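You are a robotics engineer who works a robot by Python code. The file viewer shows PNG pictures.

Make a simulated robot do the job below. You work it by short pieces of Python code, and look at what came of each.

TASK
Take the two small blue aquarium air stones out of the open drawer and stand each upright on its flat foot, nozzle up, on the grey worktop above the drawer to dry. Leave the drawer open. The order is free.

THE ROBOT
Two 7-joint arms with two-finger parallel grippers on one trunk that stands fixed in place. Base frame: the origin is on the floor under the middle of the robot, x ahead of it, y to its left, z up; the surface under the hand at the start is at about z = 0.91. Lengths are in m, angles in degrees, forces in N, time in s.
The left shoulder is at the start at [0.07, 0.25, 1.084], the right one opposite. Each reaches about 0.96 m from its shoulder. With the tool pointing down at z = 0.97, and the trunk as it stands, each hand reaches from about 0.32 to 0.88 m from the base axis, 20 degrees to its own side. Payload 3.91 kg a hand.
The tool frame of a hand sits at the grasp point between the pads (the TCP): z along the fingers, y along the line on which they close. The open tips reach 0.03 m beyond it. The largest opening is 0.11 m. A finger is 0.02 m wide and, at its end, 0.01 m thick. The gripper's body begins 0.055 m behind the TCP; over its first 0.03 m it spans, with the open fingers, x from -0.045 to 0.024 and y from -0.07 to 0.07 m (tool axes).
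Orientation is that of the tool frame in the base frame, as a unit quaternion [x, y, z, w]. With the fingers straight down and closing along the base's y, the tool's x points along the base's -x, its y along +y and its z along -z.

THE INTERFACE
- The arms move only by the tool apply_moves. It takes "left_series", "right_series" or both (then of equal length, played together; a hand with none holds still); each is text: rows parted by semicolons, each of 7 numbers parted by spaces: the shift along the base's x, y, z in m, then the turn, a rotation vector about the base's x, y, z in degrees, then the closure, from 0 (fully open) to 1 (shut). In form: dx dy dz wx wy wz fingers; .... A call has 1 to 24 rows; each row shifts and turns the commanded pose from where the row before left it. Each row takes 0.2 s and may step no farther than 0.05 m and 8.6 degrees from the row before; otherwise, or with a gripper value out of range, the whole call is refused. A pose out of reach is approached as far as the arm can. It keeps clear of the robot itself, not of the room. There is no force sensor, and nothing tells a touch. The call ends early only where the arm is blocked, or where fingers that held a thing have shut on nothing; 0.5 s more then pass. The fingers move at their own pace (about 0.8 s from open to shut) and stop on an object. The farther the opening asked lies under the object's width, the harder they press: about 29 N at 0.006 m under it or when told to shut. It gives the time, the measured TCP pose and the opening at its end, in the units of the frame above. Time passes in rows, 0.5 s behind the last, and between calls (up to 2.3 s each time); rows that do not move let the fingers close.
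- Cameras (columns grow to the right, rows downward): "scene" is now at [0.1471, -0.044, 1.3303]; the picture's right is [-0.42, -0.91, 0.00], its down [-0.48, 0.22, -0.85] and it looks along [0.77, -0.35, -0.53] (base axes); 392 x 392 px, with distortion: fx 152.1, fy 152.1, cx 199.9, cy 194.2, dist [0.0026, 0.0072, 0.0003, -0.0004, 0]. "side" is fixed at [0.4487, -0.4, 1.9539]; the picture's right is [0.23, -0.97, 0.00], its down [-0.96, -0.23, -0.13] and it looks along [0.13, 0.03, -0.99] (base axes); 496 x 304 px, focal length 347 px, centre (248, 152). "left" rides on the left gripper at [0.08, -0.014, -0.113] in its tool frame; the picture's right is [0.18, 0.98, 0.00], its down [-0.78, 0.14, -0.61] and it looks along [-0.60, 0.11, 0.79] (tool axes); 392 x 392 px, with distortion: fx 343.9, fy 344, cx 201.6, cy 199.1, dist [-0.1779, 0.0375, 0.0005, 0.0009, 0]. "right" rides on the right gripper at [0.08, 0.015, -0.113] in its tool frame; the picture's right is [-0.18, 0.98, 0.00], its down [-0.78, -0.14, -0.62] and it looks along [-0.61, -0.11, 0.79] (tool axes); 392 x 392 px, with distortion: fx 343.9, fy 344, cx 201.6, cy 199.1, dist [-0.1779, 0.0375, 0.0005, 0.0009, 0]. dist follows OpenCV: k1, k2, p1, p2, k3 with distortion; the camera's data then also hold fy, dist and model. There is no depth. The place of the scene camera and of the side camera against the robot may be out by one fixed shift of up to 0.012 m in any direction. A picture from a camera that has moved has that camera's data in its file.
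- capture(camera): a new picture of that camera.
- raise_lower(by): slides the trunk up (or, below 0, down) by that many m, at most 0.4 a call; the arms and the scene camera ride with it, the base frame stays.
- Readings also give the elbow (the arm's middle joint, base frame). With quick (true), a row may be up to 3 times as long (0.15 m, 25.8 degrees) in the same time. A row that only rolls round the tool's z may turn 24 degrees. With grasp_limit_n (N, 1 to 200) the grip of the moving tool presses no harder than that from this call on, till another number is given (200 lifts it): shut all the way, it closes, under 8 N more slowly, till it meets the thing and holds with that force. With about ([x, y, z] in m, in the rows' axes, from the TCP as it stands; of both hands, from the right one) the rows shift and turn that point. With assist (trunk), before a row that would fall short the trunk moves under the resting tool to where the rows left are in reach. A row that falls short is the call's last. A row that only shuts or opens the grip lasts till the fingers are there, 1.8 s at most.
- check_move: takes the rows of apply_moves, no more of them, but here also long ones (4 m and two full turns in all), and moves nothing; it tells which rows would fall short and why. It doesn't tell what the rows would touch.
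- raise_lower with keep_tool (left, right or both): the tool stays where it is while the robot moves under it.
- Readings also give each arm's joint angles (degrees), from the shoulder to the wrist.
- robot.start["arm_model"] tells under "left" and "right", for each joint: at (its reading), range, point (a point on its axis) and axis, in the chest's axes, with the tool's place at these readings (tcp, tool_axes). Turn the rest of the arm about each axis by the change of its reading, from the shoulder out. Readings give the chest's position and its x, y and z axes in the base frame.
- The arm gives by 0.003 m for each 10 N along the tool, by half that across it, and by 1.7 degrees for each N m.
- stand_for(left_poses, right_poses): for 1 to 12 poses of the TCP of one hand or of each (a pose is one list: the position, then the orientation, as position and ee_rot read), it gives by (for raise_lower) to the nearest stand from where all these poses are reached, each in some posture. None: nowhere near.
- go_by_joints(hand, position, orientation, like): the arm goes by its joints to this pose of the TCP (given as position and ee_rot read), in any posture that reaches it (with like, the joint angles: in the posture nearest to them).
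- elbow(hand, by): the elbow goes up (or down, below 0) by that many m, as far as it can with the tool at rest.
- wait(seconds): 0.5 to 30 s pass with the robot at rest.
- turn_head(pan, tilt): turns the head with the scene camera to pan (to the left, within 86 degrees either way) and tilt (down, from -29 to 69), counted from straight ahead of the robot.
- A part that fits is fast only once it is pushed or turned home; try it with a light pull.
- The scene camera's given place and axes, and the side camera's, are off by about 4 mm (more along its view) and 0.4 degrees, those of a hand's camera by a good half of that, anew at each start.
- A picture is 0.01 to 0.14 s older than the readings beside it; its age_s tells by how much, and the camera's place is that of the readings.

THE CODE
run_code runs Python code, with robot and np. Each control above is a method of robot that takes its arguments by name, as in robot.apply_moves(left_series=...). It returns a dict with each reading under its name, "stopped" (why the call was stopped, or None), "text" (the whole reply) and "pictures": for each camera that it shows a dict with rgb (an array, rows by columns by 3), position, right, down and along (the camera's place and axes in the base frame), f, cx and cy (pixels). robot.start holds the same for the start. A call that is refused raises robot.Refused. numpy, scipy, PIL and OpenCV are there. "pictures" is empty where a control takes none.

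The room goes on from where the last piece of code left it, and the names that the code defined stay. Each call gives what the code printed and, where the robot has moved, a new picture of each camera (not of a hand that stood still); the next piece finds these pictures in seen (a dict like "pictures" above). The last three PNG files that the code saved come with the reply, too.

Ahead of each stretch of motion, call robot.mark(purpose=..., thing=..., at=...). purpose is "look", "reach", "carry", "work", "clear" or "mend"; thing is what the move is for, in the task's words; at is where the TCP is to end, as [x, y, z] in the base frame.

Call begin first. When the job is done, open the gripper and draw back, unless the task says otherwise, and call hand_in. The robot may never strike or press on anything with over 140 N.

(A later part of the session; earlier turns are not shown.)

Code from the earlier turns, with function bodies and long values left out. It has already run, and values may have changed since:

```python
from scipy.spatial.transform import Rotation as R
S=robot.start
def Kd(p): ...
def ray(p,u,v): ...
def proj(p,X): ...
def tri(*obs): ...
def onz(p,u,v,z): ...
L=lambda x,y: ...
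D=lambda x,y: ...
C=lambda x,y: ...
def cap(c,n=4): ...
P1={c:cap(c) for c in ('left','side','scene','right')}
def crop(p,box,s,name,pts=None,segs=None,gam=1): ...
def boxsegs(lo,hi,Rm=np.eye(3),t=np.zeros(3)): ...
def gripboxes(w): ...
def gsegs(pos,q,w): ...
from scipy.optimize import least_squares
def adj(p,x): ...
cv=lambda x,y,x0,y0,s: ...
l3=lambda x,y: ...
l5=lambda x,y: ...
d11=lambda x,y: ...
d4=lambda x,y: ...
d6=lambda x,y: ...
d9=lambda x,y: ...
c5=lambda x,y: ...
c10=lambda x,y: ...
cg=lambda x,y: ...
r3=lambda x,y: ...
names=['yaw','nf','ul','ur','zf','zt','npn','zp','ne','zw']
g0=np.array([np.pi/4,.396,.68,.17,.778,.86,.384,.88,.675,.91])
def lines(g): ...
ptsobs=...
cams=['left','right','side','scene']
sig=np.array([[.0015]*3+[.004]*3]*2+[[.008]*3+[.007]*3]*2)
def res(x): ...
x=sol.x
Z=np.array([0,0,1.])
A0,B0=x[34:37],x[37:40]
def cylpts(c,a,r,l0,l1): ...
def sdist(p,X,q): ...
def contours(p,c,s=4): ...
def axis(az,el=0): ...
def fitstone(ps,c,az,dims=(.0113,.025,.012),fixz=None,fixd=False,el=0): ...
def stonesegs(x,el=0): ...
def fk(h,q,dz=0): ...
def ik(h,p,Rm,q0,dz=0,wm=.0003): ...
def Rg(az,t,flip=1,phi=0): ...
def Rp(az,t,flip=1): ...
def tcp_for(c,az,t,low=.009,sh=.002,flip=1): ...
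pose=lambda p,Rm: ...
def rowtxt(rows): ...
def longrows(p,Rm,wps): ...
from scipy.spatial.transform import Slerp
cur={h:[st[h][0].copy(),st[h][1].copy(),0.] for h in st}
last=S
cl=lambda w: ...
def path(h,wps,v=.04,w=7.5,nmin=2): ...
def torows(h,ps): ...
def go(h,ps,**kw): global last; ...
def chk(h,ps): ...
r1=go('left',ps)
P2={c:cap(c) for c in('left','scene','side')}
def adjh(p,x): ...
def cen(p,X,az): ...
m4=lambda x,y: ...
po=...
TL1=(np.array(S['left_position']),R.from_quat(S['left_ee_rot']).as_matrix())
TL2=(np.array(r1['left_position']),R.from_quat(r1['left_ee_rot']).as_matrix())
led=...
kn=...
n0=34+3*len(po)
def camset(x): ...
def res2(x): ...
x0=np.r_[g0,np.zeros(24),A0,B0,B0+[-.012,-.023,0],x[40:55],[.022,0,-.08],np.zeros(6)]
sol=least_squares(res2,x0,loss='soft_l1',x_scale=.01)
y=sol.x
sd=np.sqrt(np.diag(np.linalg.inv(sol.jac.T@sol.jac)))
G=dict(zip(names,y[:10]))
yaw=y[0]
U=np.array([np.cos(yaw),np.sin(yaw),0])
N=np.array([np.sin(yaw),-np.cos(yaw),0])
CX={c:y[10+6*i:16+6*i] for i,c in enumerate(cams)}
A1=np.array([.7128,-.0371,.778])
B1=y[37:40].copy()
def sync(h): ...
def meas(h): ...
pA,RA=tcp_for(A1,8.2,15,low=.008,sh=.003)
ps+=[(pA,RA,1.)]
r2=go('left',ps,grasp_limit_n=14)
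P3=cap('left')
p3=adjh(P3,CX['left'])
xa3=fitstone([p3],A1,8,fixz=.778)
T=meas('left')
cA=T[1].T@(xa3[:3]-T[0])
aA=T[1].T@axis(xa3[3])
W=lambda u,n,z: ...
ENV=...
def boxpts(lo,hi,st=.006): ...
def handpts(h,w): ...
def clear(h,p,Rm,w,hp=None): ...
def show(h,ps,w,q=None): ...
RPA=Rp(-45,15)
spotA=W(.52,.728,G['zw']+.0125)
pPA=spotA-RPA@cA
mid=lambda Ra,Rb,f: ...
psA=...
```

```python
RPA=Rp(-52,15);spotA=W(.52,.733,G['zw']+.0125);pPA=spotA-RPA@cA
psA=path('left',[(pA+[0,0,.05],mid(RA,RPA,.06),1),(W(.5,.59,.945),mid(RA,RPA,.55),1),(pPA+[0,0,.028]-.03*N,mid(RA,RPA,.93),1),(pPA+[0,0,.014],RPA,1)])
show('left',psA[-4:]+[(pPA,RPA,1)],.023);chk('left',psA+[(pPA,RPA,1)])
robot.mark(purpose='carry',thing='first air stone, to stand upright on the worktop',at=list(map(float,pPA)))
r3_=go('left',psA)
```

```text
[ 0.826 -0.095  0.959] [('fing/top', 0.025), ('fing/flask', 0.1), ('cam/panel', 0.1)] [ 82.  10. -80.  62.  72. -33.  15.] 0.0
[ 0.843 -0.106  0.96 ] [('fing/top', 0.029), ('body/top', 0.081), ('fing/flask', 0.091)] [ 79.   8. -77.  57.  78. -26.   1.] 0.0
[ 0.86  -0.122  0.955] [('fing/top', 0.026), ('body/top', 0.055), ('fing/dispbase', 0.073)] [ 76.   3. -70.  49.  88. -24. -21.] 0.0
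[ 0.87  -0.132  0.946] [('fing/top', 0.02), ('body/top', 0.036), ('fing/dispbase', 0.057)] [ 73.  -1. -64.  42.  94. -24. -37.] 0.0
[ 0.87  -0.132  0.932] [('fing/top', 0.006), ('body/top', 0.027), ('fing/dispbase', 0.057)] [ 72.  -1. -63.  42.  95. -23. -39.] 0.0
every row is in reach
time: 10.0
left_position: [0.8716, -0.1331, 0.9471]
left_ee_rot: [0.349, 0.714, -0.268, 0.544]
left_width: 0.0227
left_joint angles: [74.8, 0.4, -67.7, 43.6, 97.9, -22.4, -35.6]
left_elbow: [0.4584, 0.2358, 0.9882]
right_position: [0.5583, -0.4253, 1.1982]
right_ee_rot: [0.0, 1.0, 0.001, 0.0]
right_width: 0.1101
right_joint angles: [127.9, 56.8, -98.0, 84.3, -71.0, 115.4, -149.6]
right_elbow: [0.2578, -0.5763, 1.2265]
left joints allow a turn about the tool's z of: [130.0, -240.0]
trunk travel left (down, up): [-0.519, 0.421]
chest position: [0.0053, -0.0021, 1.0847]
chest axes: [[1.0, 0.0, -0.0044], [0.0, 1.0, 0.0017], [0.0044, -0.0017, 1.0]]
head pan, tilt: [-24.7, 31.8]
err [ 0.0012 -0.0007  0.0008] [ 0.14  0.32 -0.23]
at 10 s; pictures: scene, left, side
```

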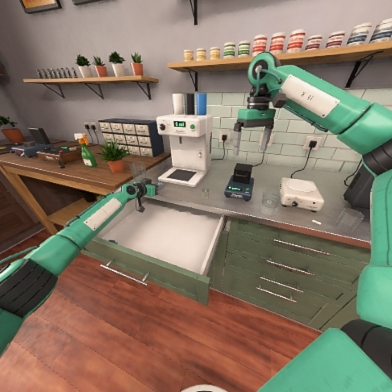

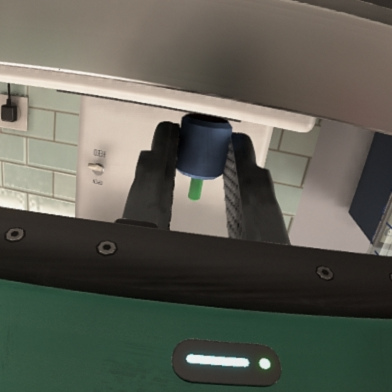

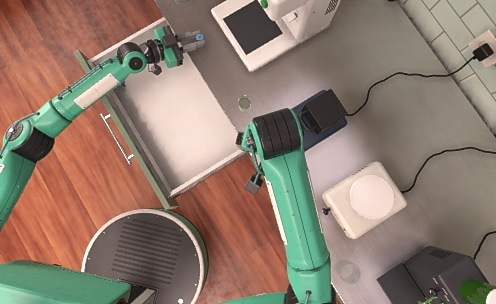

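```python
P4=cap('left');p4=adjh(P4,CX['left']);print(p4['position'],p4['position']@N)
def onn(p,u,v,n):
    o,r=ray(p,u,v);return o+r*(n-o@N)/(r@N)
g=p4['rgb'].astype(float).mean(2)
for u in(20,60,100,140,180,220,260,300):
    v0=int(60+u*.17);col=g[v0-14:v0+8,u-1:u+2].mean(1);k=np.argmax(np.diff(col));v=v0-14+k+.5
    print(u,v,onn(p4,u,v,G['ne']).round(4),onn(P4,u,v,G['ne'])[2].round(4))
T=meas('left');c=T[0]+T[1]@cA;a=T[1]@aA;print(c,a)
xs=np.r_[c,np.arctan2(a[1],a[0]),.0116,.0247,.0141,.0029]
crop(p4,(100,50,320,230),5,'a.png',segs=stonesegs(xs,np.arcsin(a[2]))+[(W(.4,G['ne'],.91),W(.6,G['ne'],.91))],gam=.7)
```

```text
[ 0.78077529 -0.03912582  0.90027399] 0.5801151733000828
20 63.5 [ 0.8064 -0.152   0.9084] 0.9077
60 68.5 [ 0.8158 -0.1425  0.9084] 0.9077
100 73.5 [ 0.8246 -0.1337  0.9082] 0.9075
140 80.5 [ 0.8331 -0.1253  0.9084] 0.9077
180 90.5 [ 0.8413 -0.1171  0.9093] 0.9085
220 97.5 [ 0.8493 -0.109   0.9092] 0.9084
260 105.5 [ 0.8573 -0.101   0.9092] 0.9084
300 113.5 [ 0.8654 -0.0929  0.9091] 0.9083
[ 0.88714767 -0.15075329  0.93629001] [-0.00405402 -0.00504607  0.99997905]
at 10 s; pictures: a.png
```

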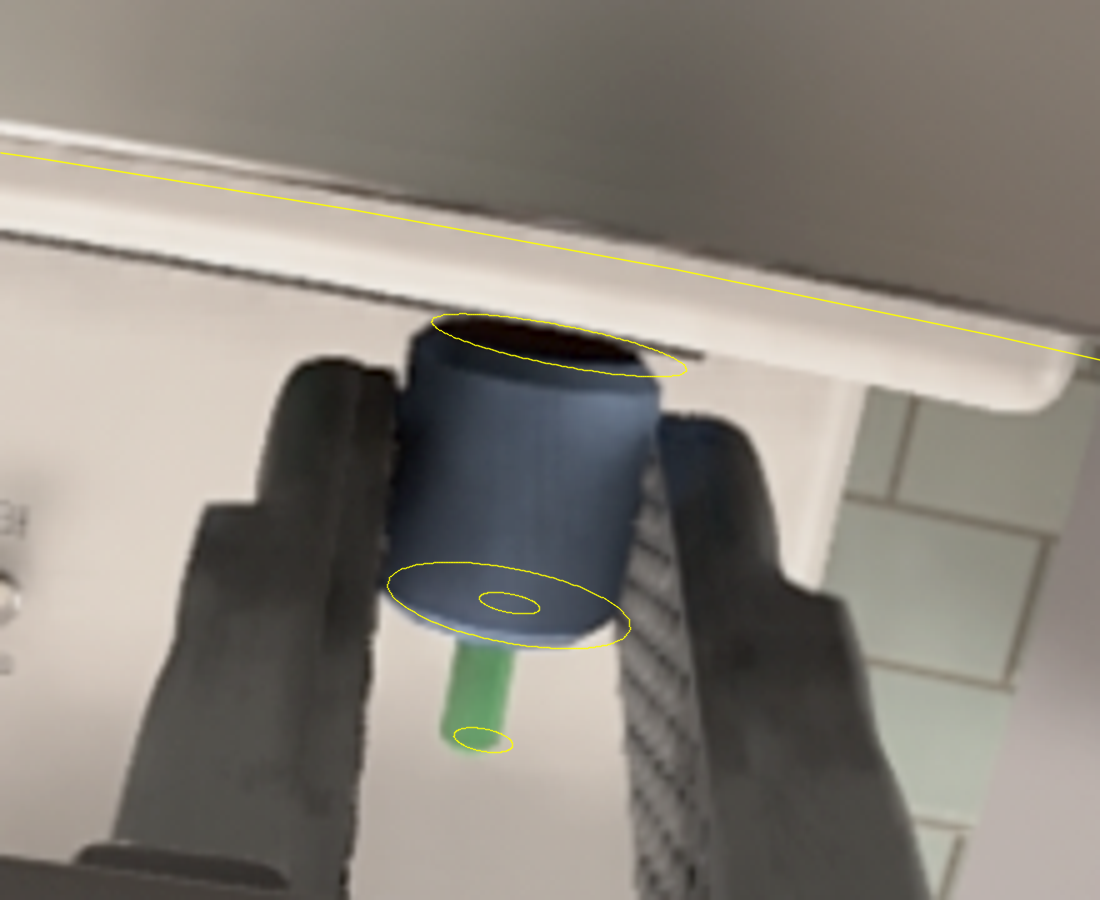

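```python
pdn=cur['left'][0]+[0,0,-.0148]
r4=go('left',path('left',[(pdn,RPA,1)],v=.01))
hp=handpts('right',.036)
def graspB(c,az,t,phi,flip,low,sh=.003):
    p,R0=tcp_for(c,az,t,low,sh,flip);Rm=Rg(az,t,flip,phi);return c+Rm@R0.T@(p-c),Rm
for t in(10,15,20,30,40,50):
  for phi in(0,-8,-12,8):
    p,Rm=graspB(B1,-117,t,phi,1,.007)
    c=sorted(clear('right',p,Rm,.036,hp).items(),key=lambda k:k[1])[:4]
    s=''
    if phi==-8:
        for h,q0 in(('left',r2['left_joint angles']),('right',S['right_joint angles'])):
            q,e=ik(h,p,Rm,q0,wm=.00005);s+=f'\n     {h} {q.round()} {e:.3f}'
            q,e=ik(h,p,Rm@np.diag([-1,-1,1]),q0,wm=.00005);s+=f' flipped {q.round()} {e:.3f}'
    print(t,phi,[(a+'/'+b,round(v,4)) for (a,b),v in c],s)
```

```text
time: 11.5
left_position: [0.8706, -0.1343, 0.9325]
left_ee_rot: [0.349, 0.713, -0.269, 0.545]
left_width: 0.0227
left_joint angles: [73.3, 0.0, -66.6, 42.9, 98.3, -22.2, -38.2]
left_elbow: [0.4545, 0.2339, 0.9767]
right_position: [0.5583, -0.4253, 1.1981]
right_ee_rot: [0.0, 1.0, 0.001, 0.0]
right_width: 0.1101
right_joint angles: [127.9, 56.8, -98.0, 84.3, -71.0, 115.4, -149.6]
right_elbow: [0.2578, -0.5763, 1.2265]
left joints allow a turn about the tool's z of: [130.0, -240.0]
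trunk travel left (down, up): [-0.519, 0.421]
chest position: [0.0052, -0.0022, 1.0847]
chest axes: [[1.0, 0.0, -0.0044], [0.0, 1.0, 0.0017], [0.0044, -0.0017, 1.0]]
head pan, tilt: [-24.7, 31.8]
err [ 0.0002 -0.0019  0.001 ] [-0.01  0.22 -0.3 ]
10 0 [('body/panel', -0.0068), ('fing/front', 0.004), ('fing/floor', 0.0045), ('body/front', 0.0077)] 
10 -8 [('fing/floor', 0.0007), ('body/panel', 0.005), ('fing/front', 0.0071), ('body/front', 0.0157)] 
     left [  86.   11. -100.   55.   86.  -89.  -74.] 0.000 flipped [ 85.  12. -97.  55.  83. -91. 106.] 0.000
     right [  86.  -11. -105.   30.  -68.   73.  -24.] 0.000 flipped [  86.   -1. -100.   57.  -90.   65. -172.] 0.061
10 -12 [('fing/floor', -0.0012), ('fing/front', 0.0073), ('body/panel', 0.0112), ('body/front', 0.0207)] 
10 8 [('body/panel', -0.0099), ('fing/front', -0.0023), ('body/front', -0.0003), ('fing/floor', 0.0007)] 
15 0 [('body/panel', -0.0044), ('fing/floor', 0.0045), ('fing/front', 0.0046), ('body/front', 0.0049)] 
15 -8 [('fing/floor', 0.0007), ('fing/front', 0.0074), ('body/panel', 0.0075), ('body/front', 0.0137)] 
     left [  88.   10. -104.   56.   84.  -89.  -71.] 0.000 flipped [ 85.  11. -98.  56.  80. -92. 108.] 0.000
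     right [  87.   -7. -106.   39.  -67.   66.  -21.] 0.000 flipped [  86.    1. -100.   60.  -90.   61. -172.] 0.055
15 -12 [('fing/floor', -0.0012), ('fing/front', 0.0076), ('body/panel', 0.0138), ('body/front', 0.0193)] 
15 8 [('body/panel', -0.0099), ('body/front', -0.0031), ('fing/front', -0.0004), ('fing/floor', 0.0007)] 
20 0 [('body/panel', -0.002), ('body/front', 0.0014), ('fing/floor', 0.0045), ('fing/front', 0.0053)] 
20 -8 [('fing/floor', 0.0007), ('fing/front', 0.0077), ('body/panel', 0.0099), ('body/front', 0.0117)] 
     left [  89.    9. -107.   57.   83.  -90.  -69.] 0.000 flipped [  86.   10. -100.   57.   76.  -93.  110.] 0.000
     right [  87.   -3. -107.   46.  -66.   60.  -19.] 0.000 flipped [  86.    3. -101.   62.  -90.   56. -172.] 0.050
20 -12 [('fing/floor', -0.0012), ('fing/front', 0.008), ('body/panel', 0.0163), ('body/front', 0.0176)] 
20 8 [('body/panel', -0.0092), ('body/front', -0.005), ('fing/floor', 0.0007), ('fing/front', 0.0016)] 
30 0 [('body/front', -0.0012), ('body/panel', 0.0028), ('fing/floor', 0.0045), ('fing/front', 0.0068)] 
30 -8 [('fing/floor', 0.0007), ('fing/front', 0.0084), ('body/front', 0.0097), ('body/panel', 0.0146)] 
     left [  91.    5. -114.   59.   79.  -90.  -65.] 0.000 flipped [  86.    7. -103.   59.   69.  -96.  114.] 0.000
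     right [  89.    3. -110.   56.  -62.   46.  -19.] 0.000 flipped [  86.    7. -103.   67.  -90.   44. -172.] 0.040
30 -12 [('fing/floor', -0.0012), ('fing/front', 0.0089), ('body/front', 0.0154), ('body/panel', 0.0209)] 
30 8 [('body/panel', -0.008), ('body/front', -0.0063), ('fing/floor', 0.0007), ('fing/front', 0.0039)] 
40 0 [('body/front', -0.0007), ('fing/floor', 0.0045), ('body/panel', 0.0076), ('fing/front', 0.0082)] 
40 -8 [('fing/floor', 0.0007), ('fing/front', 0.0093), ('body/front', 0.0096), ('body/panel', 0.0189)] 
     left [  92.    2. -120.   59.   76.  -92.  -60.] 0.000 flipped [  86.    4. -107.   59.   63.  -99.  117.] 0.000
     right [  95.    4. -125.   63.  -36.   27.  -32.] 0.000 flipped [  86.   11. -106.   71.  -90.   32. -172.] 0.033
40 -12 [('fing/floor', -0.0012), ('fing/front', 0.01), ('body/front', 0.0149), ('fing/panel', 0.0239)] 
40 8 [('body/front', -0.007), ('body/panel', -0.0027), ('fing/floor', 0.0007), ('fing/front', 0.0054)] 
50 0 [('body/front', 0.0006), ('fing/floor', 0.0045), ('fing/front', 0.009), ('body/panel', 0.0122)] 
50 -8 [('fing/floor', 0.0007), ('fing/front', 0.0104), ('body/front', 0.0104), ('body/panel', 0.0226)] 
     left [  93.   -3. -127.   59.   74.  -94.  -57.] 0.000 flipped [  85.    2. -111.   59.   58. -102.  119.] 0.000
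     right [  95.    7. -127.   68.  -15.   16.  -53.] 0.000 flipped [  86.   13. -109.   74.  -90.   19. -172.] 0.026
50 -12 [('fing/floor', -0.0012), ('fing/front', 0.0112), ('body/front', 0.0154), ('fing/panel', 0.0252)] 
50 8 [('body/front', -0.0066), ('fing/floor', 0.0007), ('body/panel', 0.0028), ('fing/front', 0.0072)]
at 12 s; pictures: scene, left, side
```

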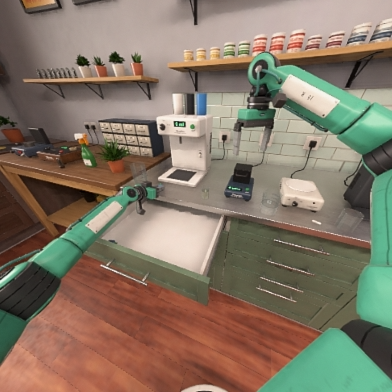

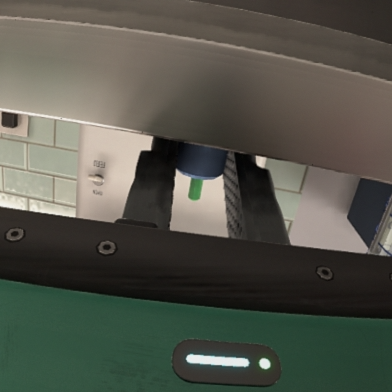

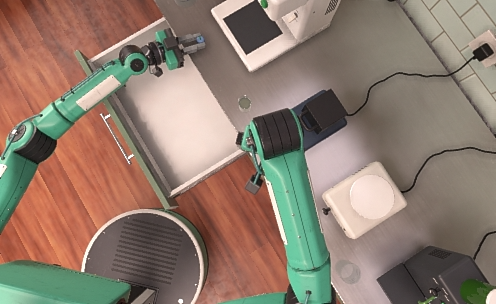

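```python
back=pdn-.06*RPA[:,2]+[0,0,.02]
robot.mark(purpose='clear',thing='first air stone',at=list(map(float,back)))
cur['left'][2]=cl(.046)
ps=[(pdn,RPA,cl(.046))]+path('left',[(back,RPA,cl(.046))],v=.03)
r5=go('left',ps)
P5=cap('left');p5=adjh(P5,CX['left'])
crop(p5,(80,50,330,240),4,'a.png',gam=.7)
pB,RB=graspB(B1,-117,20,-8,1,.0065)
preB=pB+.042*Z+.006*N
psB=path('left',[(W(.555,.53,.95),mid(RPA,RB,.5),cl(.04)),(preB+[0,0,.05]+.012*N,mid(RPA,RB,.93),cl(.034)),(preB,RB,cl(.034))],w=7.8)
show('left',psB+[(pB,RB,1)],.034);chk('left',psB+[(pB,RB,1)]);print(len(psB))
```

```text
time: 13.2
left_position: [0.8356, -0.0872, 0.9667]
left_ee_rot: [0.348, 0.713, -0.269, 0.546]
left_width: 0.0466
left_joint angles: [77.4, 12.9, -76.7, 62.5, 88.0, -19.0, -14.2]
left_elbow: [0.4561, 0.3187, 1.0057]
right_position: [0.5585, -0.4254, 1.198]
right_ee_rot: [0.0, 1.0, 0.001, 0.0]
right_width: 0.1101
right_joint angles: [127.9, 56.9, -98.0, 84.3, -71.0, 115.3, -149.7]
right_elbow: [0.2578, -0.5763, 1.2265]
left joints allow a turn about the tool's z of: [150.0, -190.0]
trunk travel left (down, up): [-0.519, 0.421]
chest position: [0.0052, -0.0018, 1.085]
chest axes: [[1.0, -0.0001, -0.0044], [0.0001, 1.0, 0.0013], [0.0044, -0.0013, 1.0]]
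head pan, tilt: [-24.7, 31.8]
err [ 0.0009 -0.0005 -0.0003] [-0.12  0.17 -0.19]
[ 0.829 -0.08   0.967] [('fing/top', 0.04), ('cam/panel', 0.086), ('fing/flask', 0.089)] [ 78.  13. -77.  63.  90. -22. -17.] 0.0
[ 0.819 -0.067  0.966] [('fing/top', 0.044), ('cam/panel', 0.073), ('cam/front', 0.086)] [ 79.  15. -77.  64.  92. -28. -21.] 0.0
[ 0.809 -0.053  0.965] [('fing/top', 0.053), ('cam/panel', 0.07), ('cam/front', 0.09)] [ 81.  17. -78.  65.  94. -35. -25.] 0.0
[ 0.799 -0.039  0.963] [('fing/top', 0.065), ('cam/panel', 0.074), ('cam/front', 0.092)] [ 83.  18. -79.  66.  96. -42. -29.] 0.0
[ 0.79  -0.026  0.961] [('cam/panel', 0.075), ('fing/top', 0.076), ('cam/front', 0.097)] [ 85.  18. -80.  66.  97. -48. -33.] 0.0
[ 0.782 -0.013  0.958] [('cam/panel', 0.081), ('fing/top', 0.087), ('cam/front', 0.108)] [ 86.  18. -81.  66.  98. -55. -36.] 0.0
[0.775 0.001 0.955] [('cam/panel', 0.091), ('fing/top', 0.098), ('cam/front', 0.12)] [ 88.  18. -83.  65.  98. -60. -40.] 0.0
[0.769 0.014 0.951] [('cam/panel', 0.103), ('fing/top', 0.109), ('body/panel', 0.124)] [ 90.  18. -85.  64.  98. -66. -43.] 0.0
[0.765 0.026 0.948] [('cam/panel', 0.116), ('body/panel', 0.12), ('fing/top', 0.121)] [ 91.  17. -86.  62.  98. -71. -47.] 0.0
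[0.761 0.04  0.943] [('fing/panel', 0.112), ('fing/front', 0.114), ('body/panel', 0.117)] [ 93.  16. -89.  61.  97. -76. -51.] 0.0
[0.758 0.053 0.937] [('fing/panel', 0.098), ('fing/front', 0.098), ('fing/lwall', 0.108)] [ 94.  15. -91.  59.  96. -81. -55.] 0.0
[0.756 0.066 0.93 ] [('fing/panel', 0.082), ('fing/front', 0.083), ('fing/lwall', 0.097)] [ 95.  14. -93.  58.  95. -84. -59.] 0.0
[0.753 0.078 0.921] [('fing/panel', 0.067), ('fing/front', 0.068), ('fing/lwall', 0.086)] [ 95.  12. -96.  57.  93. -88. -62.] 0.0
[0.75  0.089 0.909] [('fing/front', 0.053), ('fing/panel', 0.054), ('fing/lwall', 0.074)] [ 95.  11. -99.  56.  91. -90. -66.] 0.0
[0.746 0.098 0.895] [('fing/front', 0.037), ('fing/panel', 0.043), ('fing/lwall', 0.065)] [  95.   10. -102.   56.   89.  -92.  -68.] 0.0
[0.741 0.104 0.865] [('fing/front', 0.019), ('fing/panel', 0.033), ('body/panel', 0.051)] [  94.    9. -105.   57.   86.  -92.  -70.] 0.0
[0.738 0.107 0.845] [('fing/front', 0.015), ('fing/panel', 0.029), ('body/panel', 0.034)] [  92.    8. -107.   57.   85.  -92.  -70.] 0.0
[0.733 0.111 0.803] [('fing/floor', 0.001), ('fing/front', 0.009), ('body/panel', 0.01)] [  89.    9. -108.   57.   84.  -89.  -69.] 0.0
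every row is in reach
17
at 13 s; pictures: scene, left, side, a.png
```

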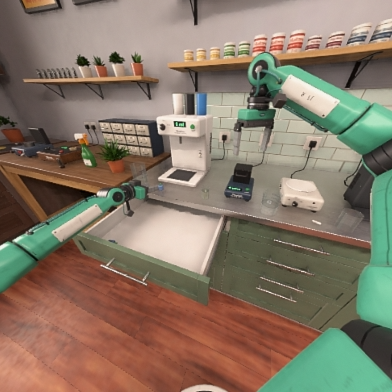

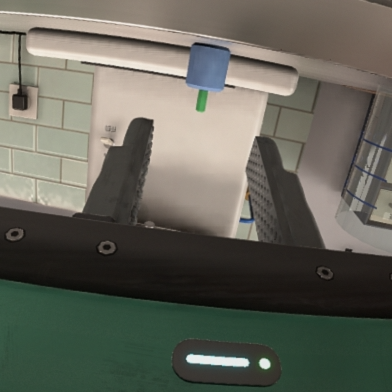

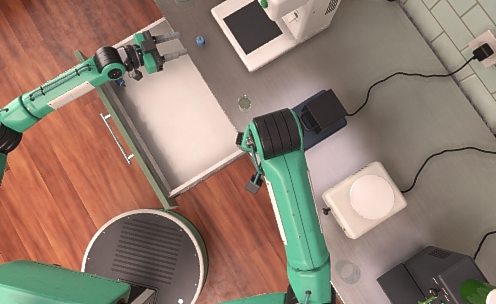

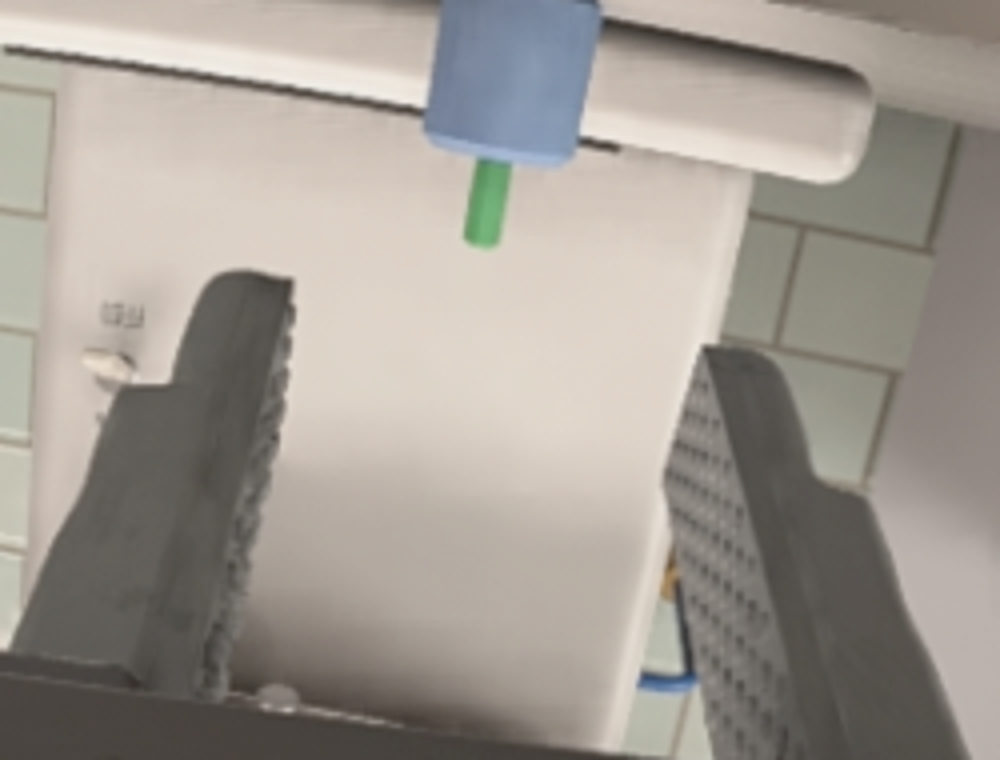

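```python
robot.mark(purpose='reach',thing='air stone near the drawer front',at=list(map(float,pB)))
r6=go('left',psB)
P6={c:cap(c) for c in('left','side','scene')};p6=adjh(P6['left'],CX['left'])
for z in(.774,.782): fitstone([p6],B1,-117,fixz=z)
xb6=fitstone([p6],B1,-117,fixz=.778)
fitstone([p6,adjh(P1['left'],CX['left'])],B1,-117)
ws=[(W(.5,n,z),W(G['ul'],n,z)) for n,z in((G['nf'],G['zf']),(G['nf'],G['zt']),(G['npn'],G['zt']),(G['npn'],G['zp']))]+[(W(G['ul'],G['nf'],z),W(G['ul'],.5,z)) for z in(G['zf'],G['zt'])]
gl=gsegs(last['left_position'],last['left_ee_rot'],last['left_width'])
crop(p6,(0,0,392,280),3,'a.png',segs=stonesegs(xb6)+ws+gl[:24],gam=.7)
crop(adj(P6['side'],CX['side']),(60,35,170,135),10,'b.png',gam=.8)
crop(adj(P6['scene'],CX['scene']),(60,180,170,280),10,'c.png',gam=.8)
```

```text
time: 17.7
left_position: [0.738, 0.1063, 0.8455]
left_ee_rot: [0.844, 0.504, 0.109, -0.151]
left_width: 0.0343
left_joint angles: [93.3, 8.7, -107.1, 57.9, 85.8, -92.4, -69.5]
left_elbow: [0.4659, 0.292, 1.0997]
right_position: [0.5584, -0.4253, 1.1981]
right_ee_rot: [0.0, 1.0, 0.001, 0.0]
right_width: 0.1101
right_joint angles: [128.0, 56.7, -98.0, 84.1, -71.0, 115.5, -149.7]
right_elbow: [0.2586, -0.5742, 1.2251]
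left joints allow a turn about the tool's z of: [100.0, -240.0]
trunk travel left (down, up): [-0.519, 0.421]
chest position: [0.0052, -0.0018, 1.0829]
chest axes: [[1.0, 0.0, -0.0044], [0.0, 1.0, 0.0014], [0.0044, -0.0014, 1.0]]
head pan, tilt: [-24.7, 31.8]
err [ 0.0003 -0.0003  0.0005] [0.01 0.36 0.17]
c [0.7364 0.1243 0.774 ] az -117.5 dims [0.0119 0.0259 0.014  0.0027] rms 0.43
c [0.7373 0.1248 0.782 ] az -117.5 dims [0.0115 0.0249 0.0134 0.0026] rms 0.43
c [0.7368 0.1246 0.778 ] az -117.5 dims [0.0117 0.0254 0.0137 0.0027] rms 0.43
c [0.7367 0.1245 0.7768] az -117.5 dims [0.0117 0.0255 0.0139 0.0027] rms 0.54
at 18 s; pictures: scene, left, side, a.png, b.png, c.png
```

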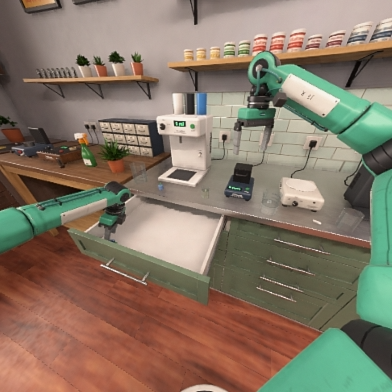

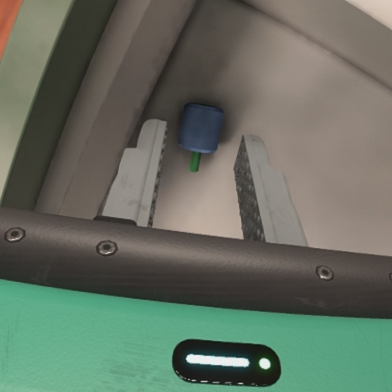

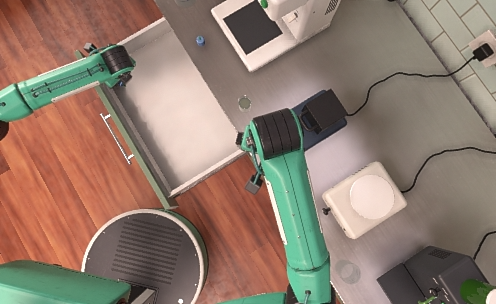

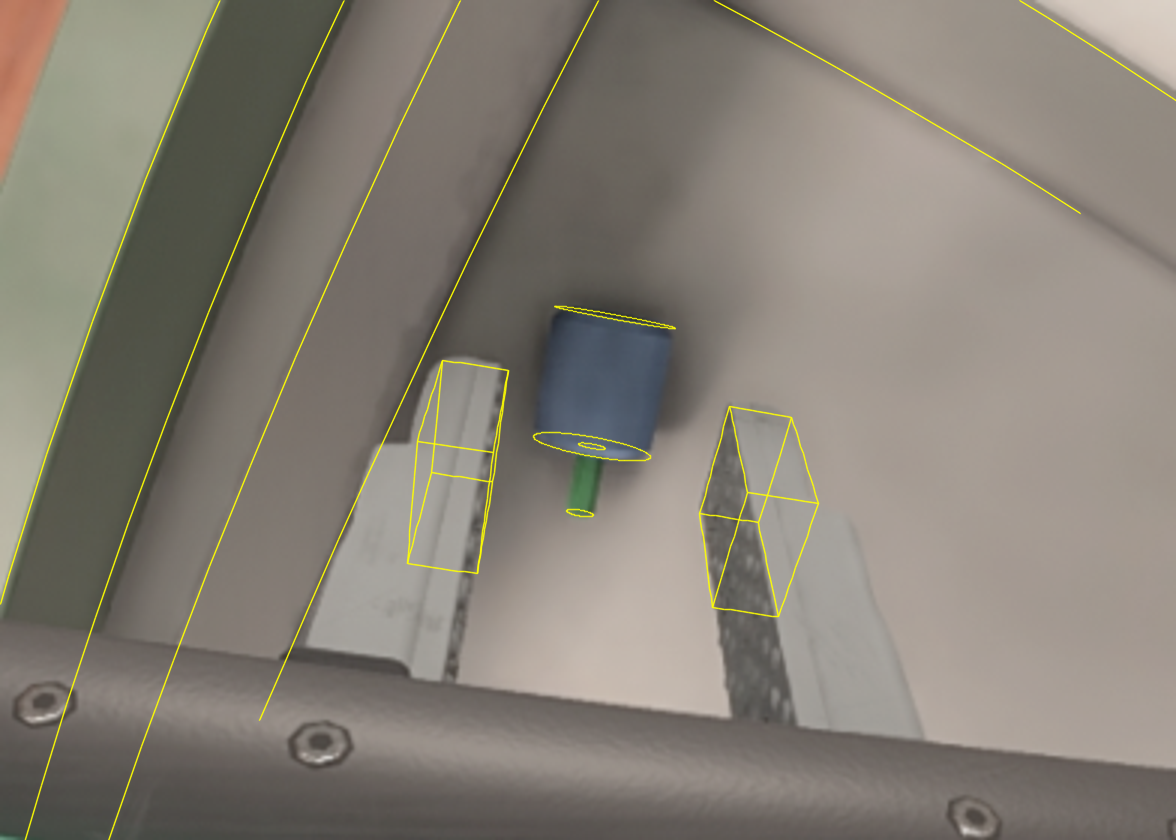

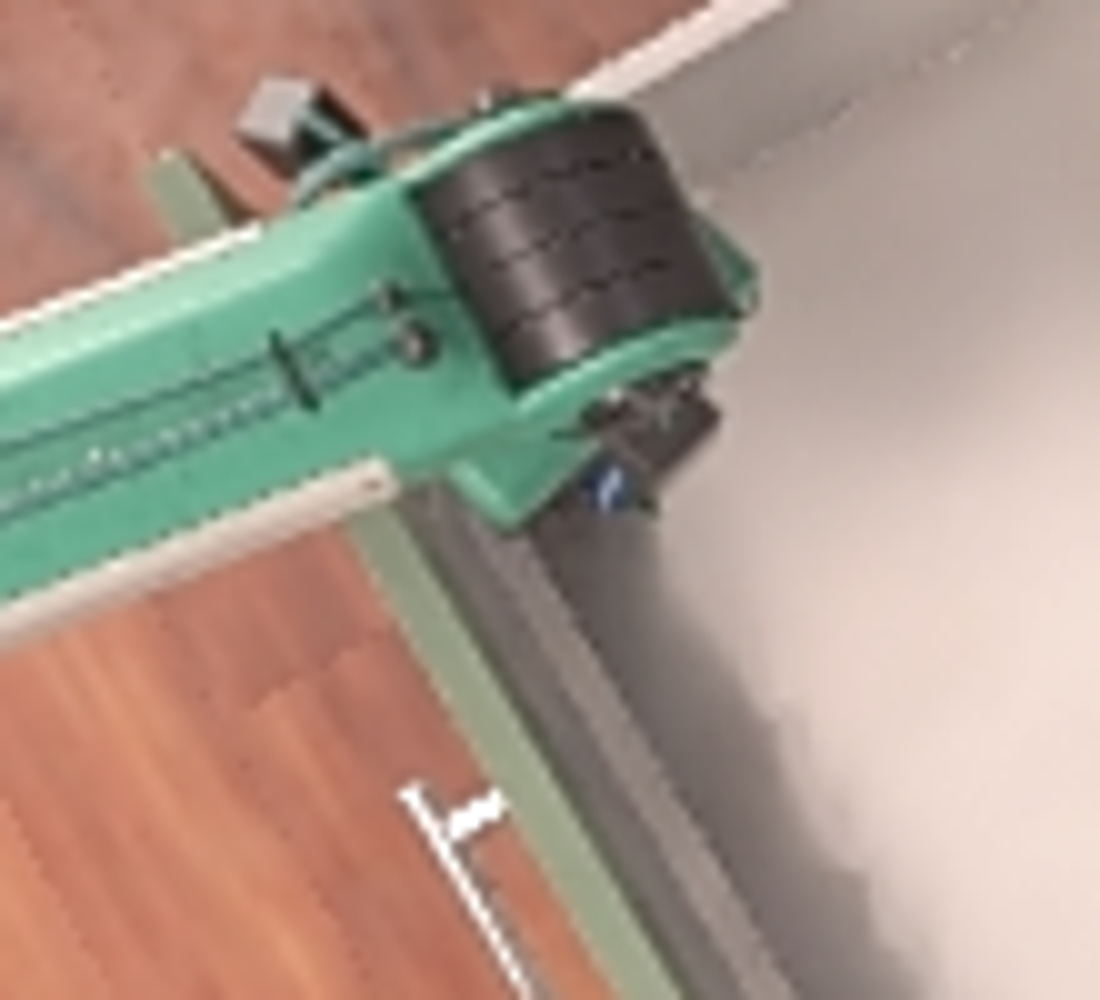

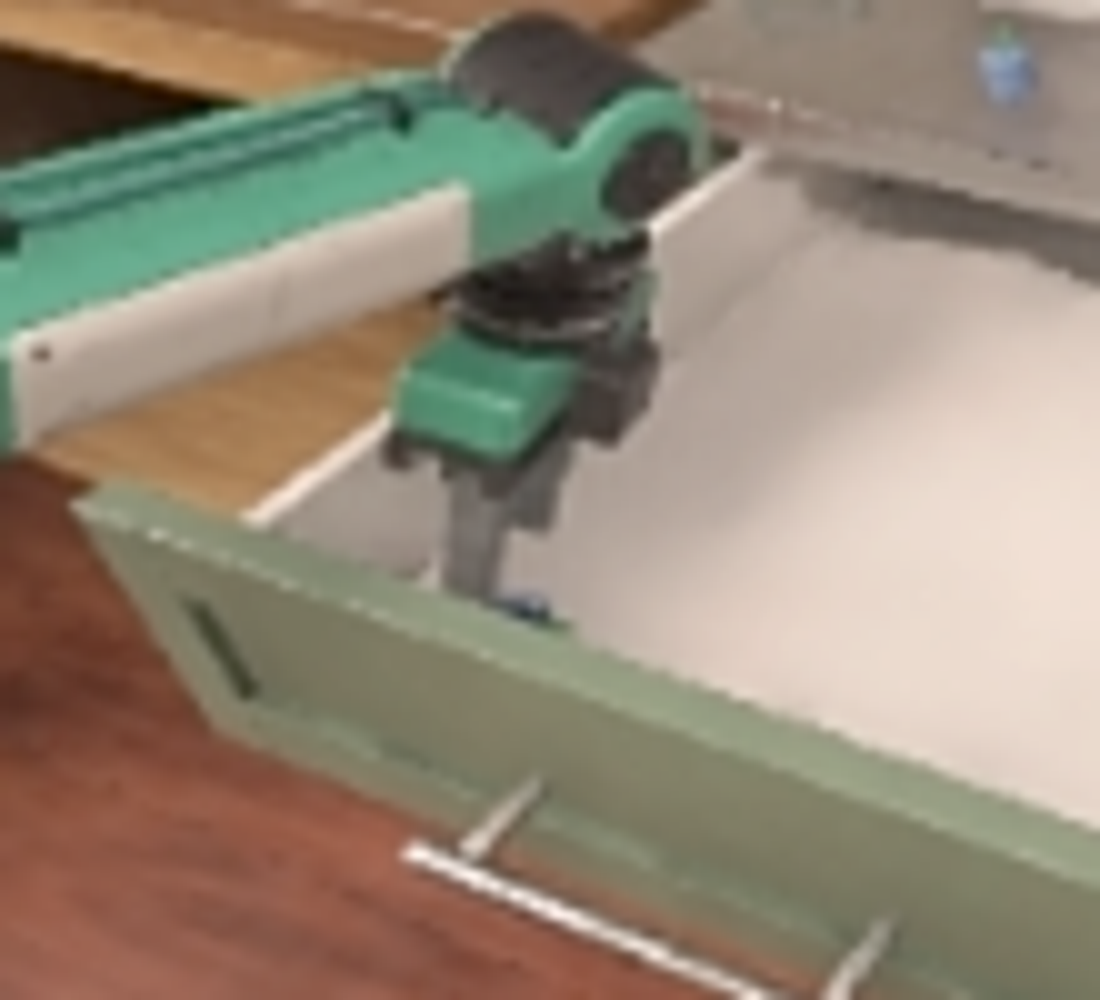

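```python
B2=np.array([.7368,.1245,.7776])
pB,RB=graspB(B2,-117.5,20,-8,1,.0066)
print(sorted(clear('left',pB,RB,.034).items(),key=lambda k:k[1])[:4])
sync('left')
ps=path('left',[(pB+.02*Z+.003*N,RB,cl(.034)),(pB,RB,cl(.034))],v=.016)+[(pB,RB,1.)]
r7=go('left',ps,grasp_limit_n=14)
P7=cap('left');p7=adjh(P7,CX['left'])
xb7=fitstone([p7],B2,-117.5,fixz=.7776)
T=meas('left');cB=T[1].T@(xb7[:3]-T[0]);aB=T[1].T@axis(xb7[3]);print(cB,aB)
crop(p7,(110,90,300,250),5,'a.png',segs=stonesegs(xb7),gam=.7)
```

```text
[(('fing', 'floor'), 0.000731517746140331), (('fing', 'front'), 0.008491382110899115), (('body', 'panel'), 0.009614577232464838), (('body', 'front'), 0.011202565983432364)]
time: 20.5
left_position: [0.7345, 0.1114, 0.802]
left_ee_rot: [0.845, 0.5, 0.113, -0.15]
left_width: 0.0228
left_joint angles: [89.8, 9.3, -107.6, 58.3, 83.2, -89.4, -68.8]
left_elbow: [0.4663, 0.2959, 1.0756]
right_position: [0.5584, -0.4252, 1.1982]
right_ee_rot: [0.0, 1.0, 0.001, 0.0]
right_width: 0.1101
right_joint angles: [128.0, 56.7, -98.0, 84.1, -71.0, 115.5, -149.7]
right_elbow: [0.2586, -0.5742, 1.2251]
left joints allow a turn about the tool's z of: [100.0, -240.0]
trunk travel left (down, up): [-0.519, 0.421]
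chest position: [0.0052, -0.0017, 1.0829]
chest axes: [[1.0, 0.0, -0.0043], [0.0, 1.0, 0.0014], [0.0043, -0.0014, 1.0]]
head pan, tilt: [-24.7, 31.8]
err [ 0.0002 -0.0008 -0.0004] [0.18 0.   0.14]
c [0.7373 0.1256 0.7776] az -117.4 dims [0.0113 0.0247 0.0142 0.0025] rms 0.86
[ 0.00457669 -0.00054372  0.02801562] [-0.93879289 -0.00115451 -0.34448015]
at 20 s; pictures: scene, left, side, a.png
```

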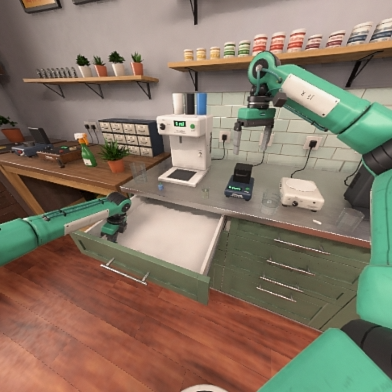

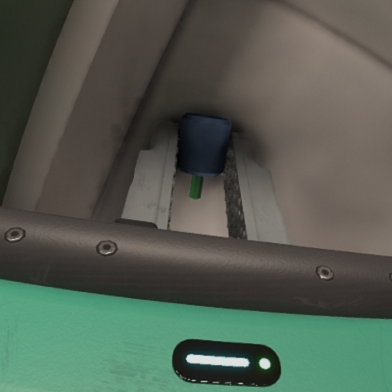

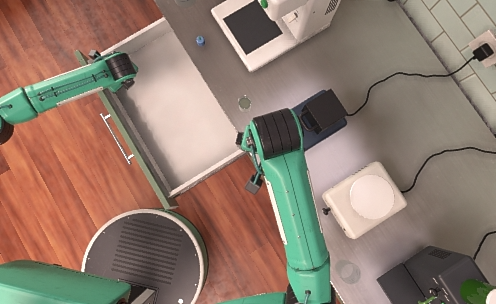

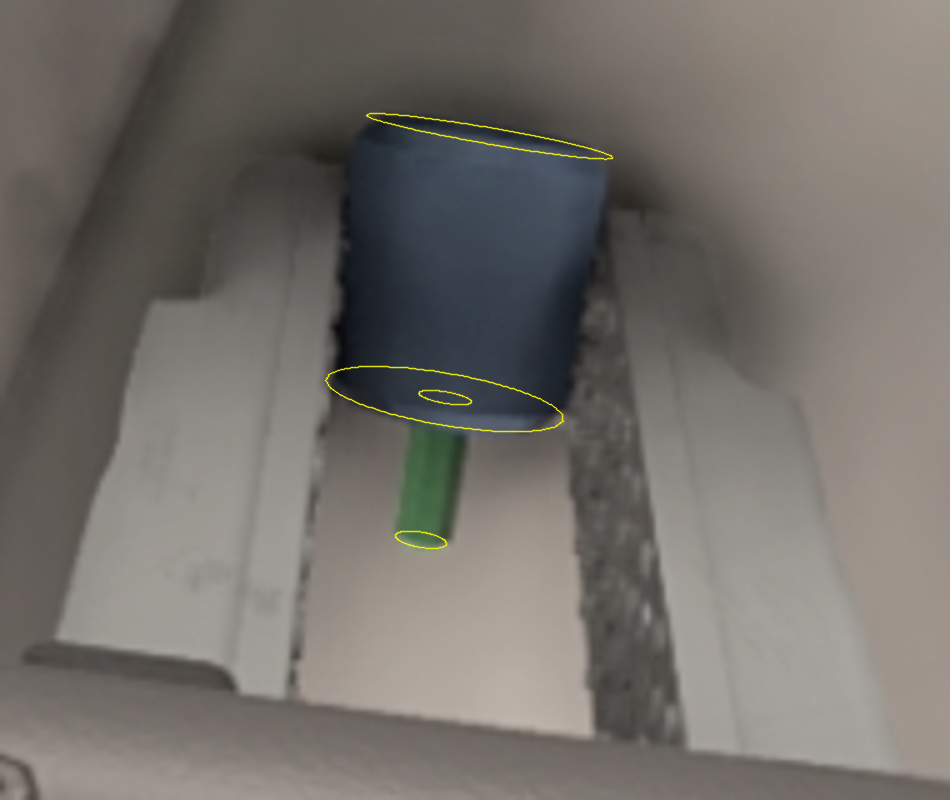

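```python
ENV['A']=((.505,.72,.9),(.535,.75,.95))
RPB=Rp(-52,20);spotB=W(.43,.733,G['zw']+.0125);pPB=spotB-RPB@cB
psC=path('left',[(pB+.06*Z+.013*N,mid(RB,RPB,.02),1),(pB+.105*Z+.04*N-.01*U,mid(RB,RPB,.15),1),(W(.50,.57,.955),mid(RB,RPB,.58),1),(pPB+[0,0,.028]-.03*N,mid(RB,RPB,.94),1),(pPB+[0,0,.012],RPB,1)],w=7.8)
show('left',psC+[(pPB,RPB,1)],.023)
txt=robot.check_move(left_series=rowtxt(torows('left',psC+[(pPB,RPB,1)])))['text'];print(txt,len(psC))
hp=handpts('left',.023)
if 'every row' in txt and min(min(clear('left',p,Rm,.023,hp).values()) for p,Rm,g in psC)>.012:
    robot.mark(purpose='carry',thing='second air stone, to stand upright on the worktop',at=list(map(float,pPB)))
    r8=go('left',psC)
    P8=cap('left');p8=adjh(P8,CX['left'])
    T=meas('left');c=T[0]+T[1]@cB;a=T[1]@aB;print(c,a)
    xs=np.r_[c,np.arctan2(a[1],a[0]),.0116,.0247,.0141,.0029]
    crop(p8,(100,50,320,230),5,'a.png',segs=stonesegs(xs,np.arcsin(a[2]))+[(W(.3,G['ne'],.909),W(.55,G['ne'],.909))],gam=.7)
```

```text
[0.737 0.111 0.822] [('fing/front', 0.017), ('body/panel', 0.018), ('fing/floor', 0.021)] [  91.    9. -107.   57.   84.  -90.  -70.] 0.0
[0.742 0.105 0.856] [('fing/front', 0.025), ('fing/panel', 0.039), ('body/panel', 0.045)] [  93.    9. -105.   56.   86.  -92.  -70.] 0.0
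[0.75  0.094 0.885] [('fing/front', 0.042), ('fing/panel', 0.053), ('fing/lwall', 0.065)] [  94.    9. -102.   55.   88.  -92.  -69.] 0.0
[0.755 0.078 0.906] [('fing/front', 0.065), ('fing/panel', 0.07), ('fing/lwall', 0.079)] [ 95.   9. -99.  54.  91. -90. -66.] 0.0
[0.756 0.061 0.918] [('fing/front', 0.082), ('fing/panel', 0.086), ('fing/lwall', 0.096)] [ 95.  10. -96.  55.  93. -88. -62.] 0.0
[0.756 0.042 0.929] [('fing/front', 0.101), ('fing/panel', 0.103), ('fing/lwall', 0.113)] [ 94.  11. -93.  56.  95. -84. -57.] 0.0
[0.756 0.022 0.938] [('fing/front', 0.12), ('fing/panel', 0.121), ('body/panel', 0.123)] [ 94.  11. -91.  58.  96. -80. -52.] 0.0
[0.756 0.001 0.945] [('fing/top', 0.114), ('cam/panel', 0.131), ('body/panel', 0.131)] [ 93.  12. -88.  59.  97. -76. -47.] 0.0
[ 0.756 -0.021  0.95 ] [('fing/top', 0.098), ('cam/panel', 0.121), ('fing/A', 0.138)] [ 91.  12. -86.  61.  97. -70. -41.] 0.0
[ 0.757 -0.043  0.954] [('fing/top', 0.084), ('cam/panel', 0.111), ('fing/A', 0.121)] [ 90.  13. -85.  63.  96. -64. -36.] 0.0
[ 0.757 -0.065  0.957] [('fing/top', 0.07), ('cam/panel', 0.102), ('fing/A', 0.104)] [ 89.  13. -84.  65.  94. -58. -30.] 0.0
[ 0.76  -0.088  0.959] [('fing/top', 0.057), ('fing/A', 0.087), ('cam/panel', 0.099)] [ 87.  12. -83.  66.  92. -52. -24.] 0.0
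[ 0.765 -0.112  0.961] [('fing/top', 0.043), ('fing/A', 0.072), ('cam/panel', 0.101)] [ 86.  11. -82.  67.  89. -45. -17.] 0.0
[ 0.772 -0.136  0.963] [('fing/top', 0.032), ('fing/A', 0.06), ('cam/panel', 0.102)] [ 84.   9. -82.  66.  84. -38. -10.] 0.0
[ 0.781 -0.161  0.963] [('fing/top', 0.03), ('fing/A', 0.055), ('body/top', 0.087)] [ 82.   7. -82.  64.  78. -31.  -2.] 0.0
[ 0.795 -0.183  0.958] [('fing/top', 0.028), ('fing/A', 0.052), ('body/top', 0.064)] [ 80.   3. -81.  60.  72. -25.   4.] 0.0
[ 0.808 -0.194  0.948] [('fing/top', 0.019), ('body/top', 0.043), ('fing/A', 0.046)] [ 79.   1. -80.  55.  71. -21.   5.] 0.0
[ 0.808 -0.194  0.936] [('fing/top', 0.007), ('body/top', 0.033), ('fing/A', 0.046)] [ 78.   0. -80.  55.  71. -21.   4.] 0.0
every row is in reach 17
time: 24.5
left_position: [0.8085, -0.1946, 0.9454]
left_ee_rot: [0.362, 0.736, -0.252, 0.514]
left_width: 0.0224
left_joint angles: [80.1, 1.2, -82.9, 56.6, 71.2, -20.4, 7.1]
left_elbow: [0.4655, 0.2416, 1.0215]
right_position: [0.5582, -0.4249, 1.1984]
right_ee_rot: [0.0, 1.0, 0.001, 0.0]
right_width: 0.1101
right_joint angles: [127.9, 56.8, -98.0, 84.3, -71.0, 115.4, -149.6]
right_elbow: [0.2561, -0.5738, 1.2299]
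left joints allow a turn about the tool's z of: [360.0, -200.0]
trunk travel left (down, up): [-0.519, 0.421]
chest position: [0.0048, -0.0001, 1.0834]
chest axes: [[1.0, 0.0001, -0.0042], [0.0, 1.0, 0.0016], [0.0042, -0.0016, 1.0]]
head pan, tilt: [-24.7, 31.8]
err [ 0.0008 -0.0008 -0.0021] [ 0.18  0.05 -0.33]
[ 0.82318749 -0.21448836  0.93144122] [-0.00159134 -0.00177771  0.99999715]
at 25 s; pictures: scene, left, side, a.png
```

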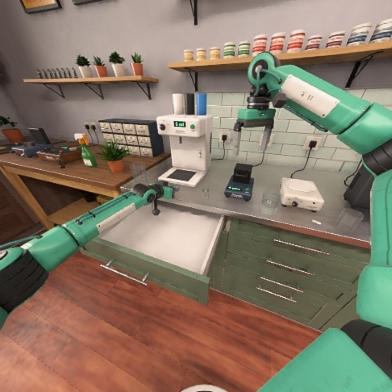

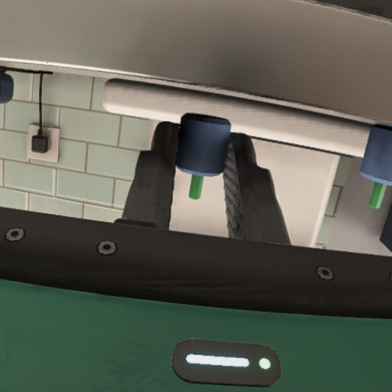

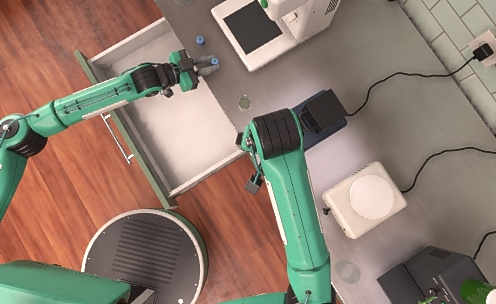

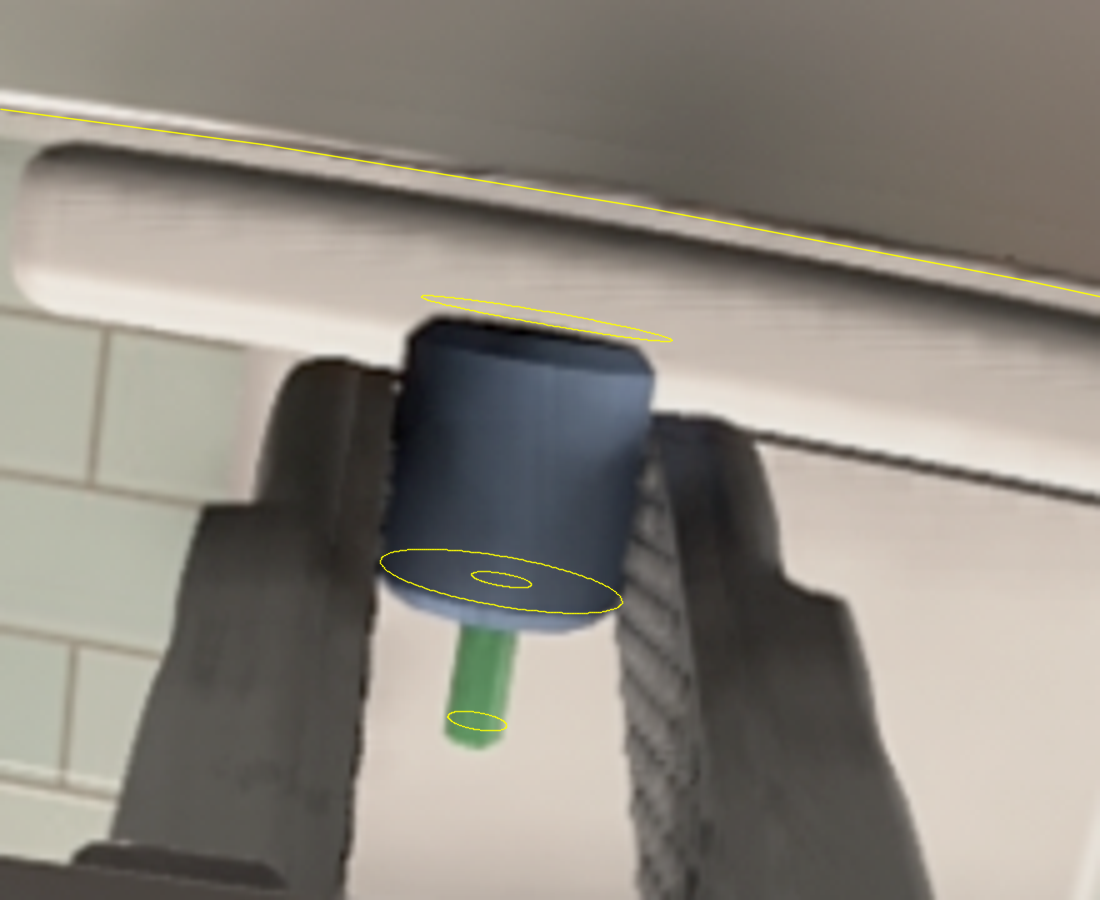

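```python
M=lambda p:np.stack([p['right'],p['down'],p['along']],1)
c=p8['position']+M(p8)@M(p7).T@(xb7[:3]-p7['position']);a=M(p8)@M(p7).T@axis(xb7[3])
cA4=p4['position']+M(p4)@M(p3).T@(xa3[:3]-p3['position'])
gap=c[2]-.0125-.909;print(c,a,gap,'A was',cA4)
assert .006<gap<.014
pdn=cur['left'][0]+[0,0,-gap-.0002]
r9=go('left',path('left',[(pdn,RPB,1)],v=.01))
p9=adjh(cap('left',1),CX['left']);print('foot z',(p9['position']+M(p9)@M(p7).T@(xb7[:3]-p7['position']))[2]-.0125)
```

```text
[ 0.82241082 -0.21416846  0.9330825 ] [ 0.00179768 -0.00362563  0.99995502] 0.011582500756741054 A was [ 0.88611693 -0.15104907  0.93656944]
time: 25.6
left_position: [0.8087, -0.1932, 0.9342]
left_ee_rot: [0.362, 0.737, -0.251, 0.513]
left_width: 0.0224
left_joint angles: [79.2, 1.1, -83.0, 55.9, 71.7, -19.7, 5.8]
left_elbow: [0.4624, 0.2393, 1.0155]
right_position: [0.5584, -0.4252, 1.1982]
right_ee_rot: [0.0, 1.0, 0.001, 0.0]
right_width: 0.1101
right_joint angles: [127.9, 56.8, -98.0, 84.3, -71.0, 115.4, -149.6]
right_elbow: [0.2561, -0.5738, 1.2299]
left joints allow a turn about the tool's z of: [360.0, -200.0]
trunk travel left (down, up): [-0.519, 0.421]
chest position: [0.0049, -0.0002, 1.0834]
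chest axes: [[1.0, 0.0, -0.0043], [0.0, 1.0, 0.0018], [0.0043, -0.0018, 1.0]]
head pan, tilt: [-24.7, 31.8]
err [ 0.001   0.0006 -0.0015] [ 0.33  0.16 -0.26]
foot z 0.909659911427281
at 26 s; pictures: scene, left, side
```

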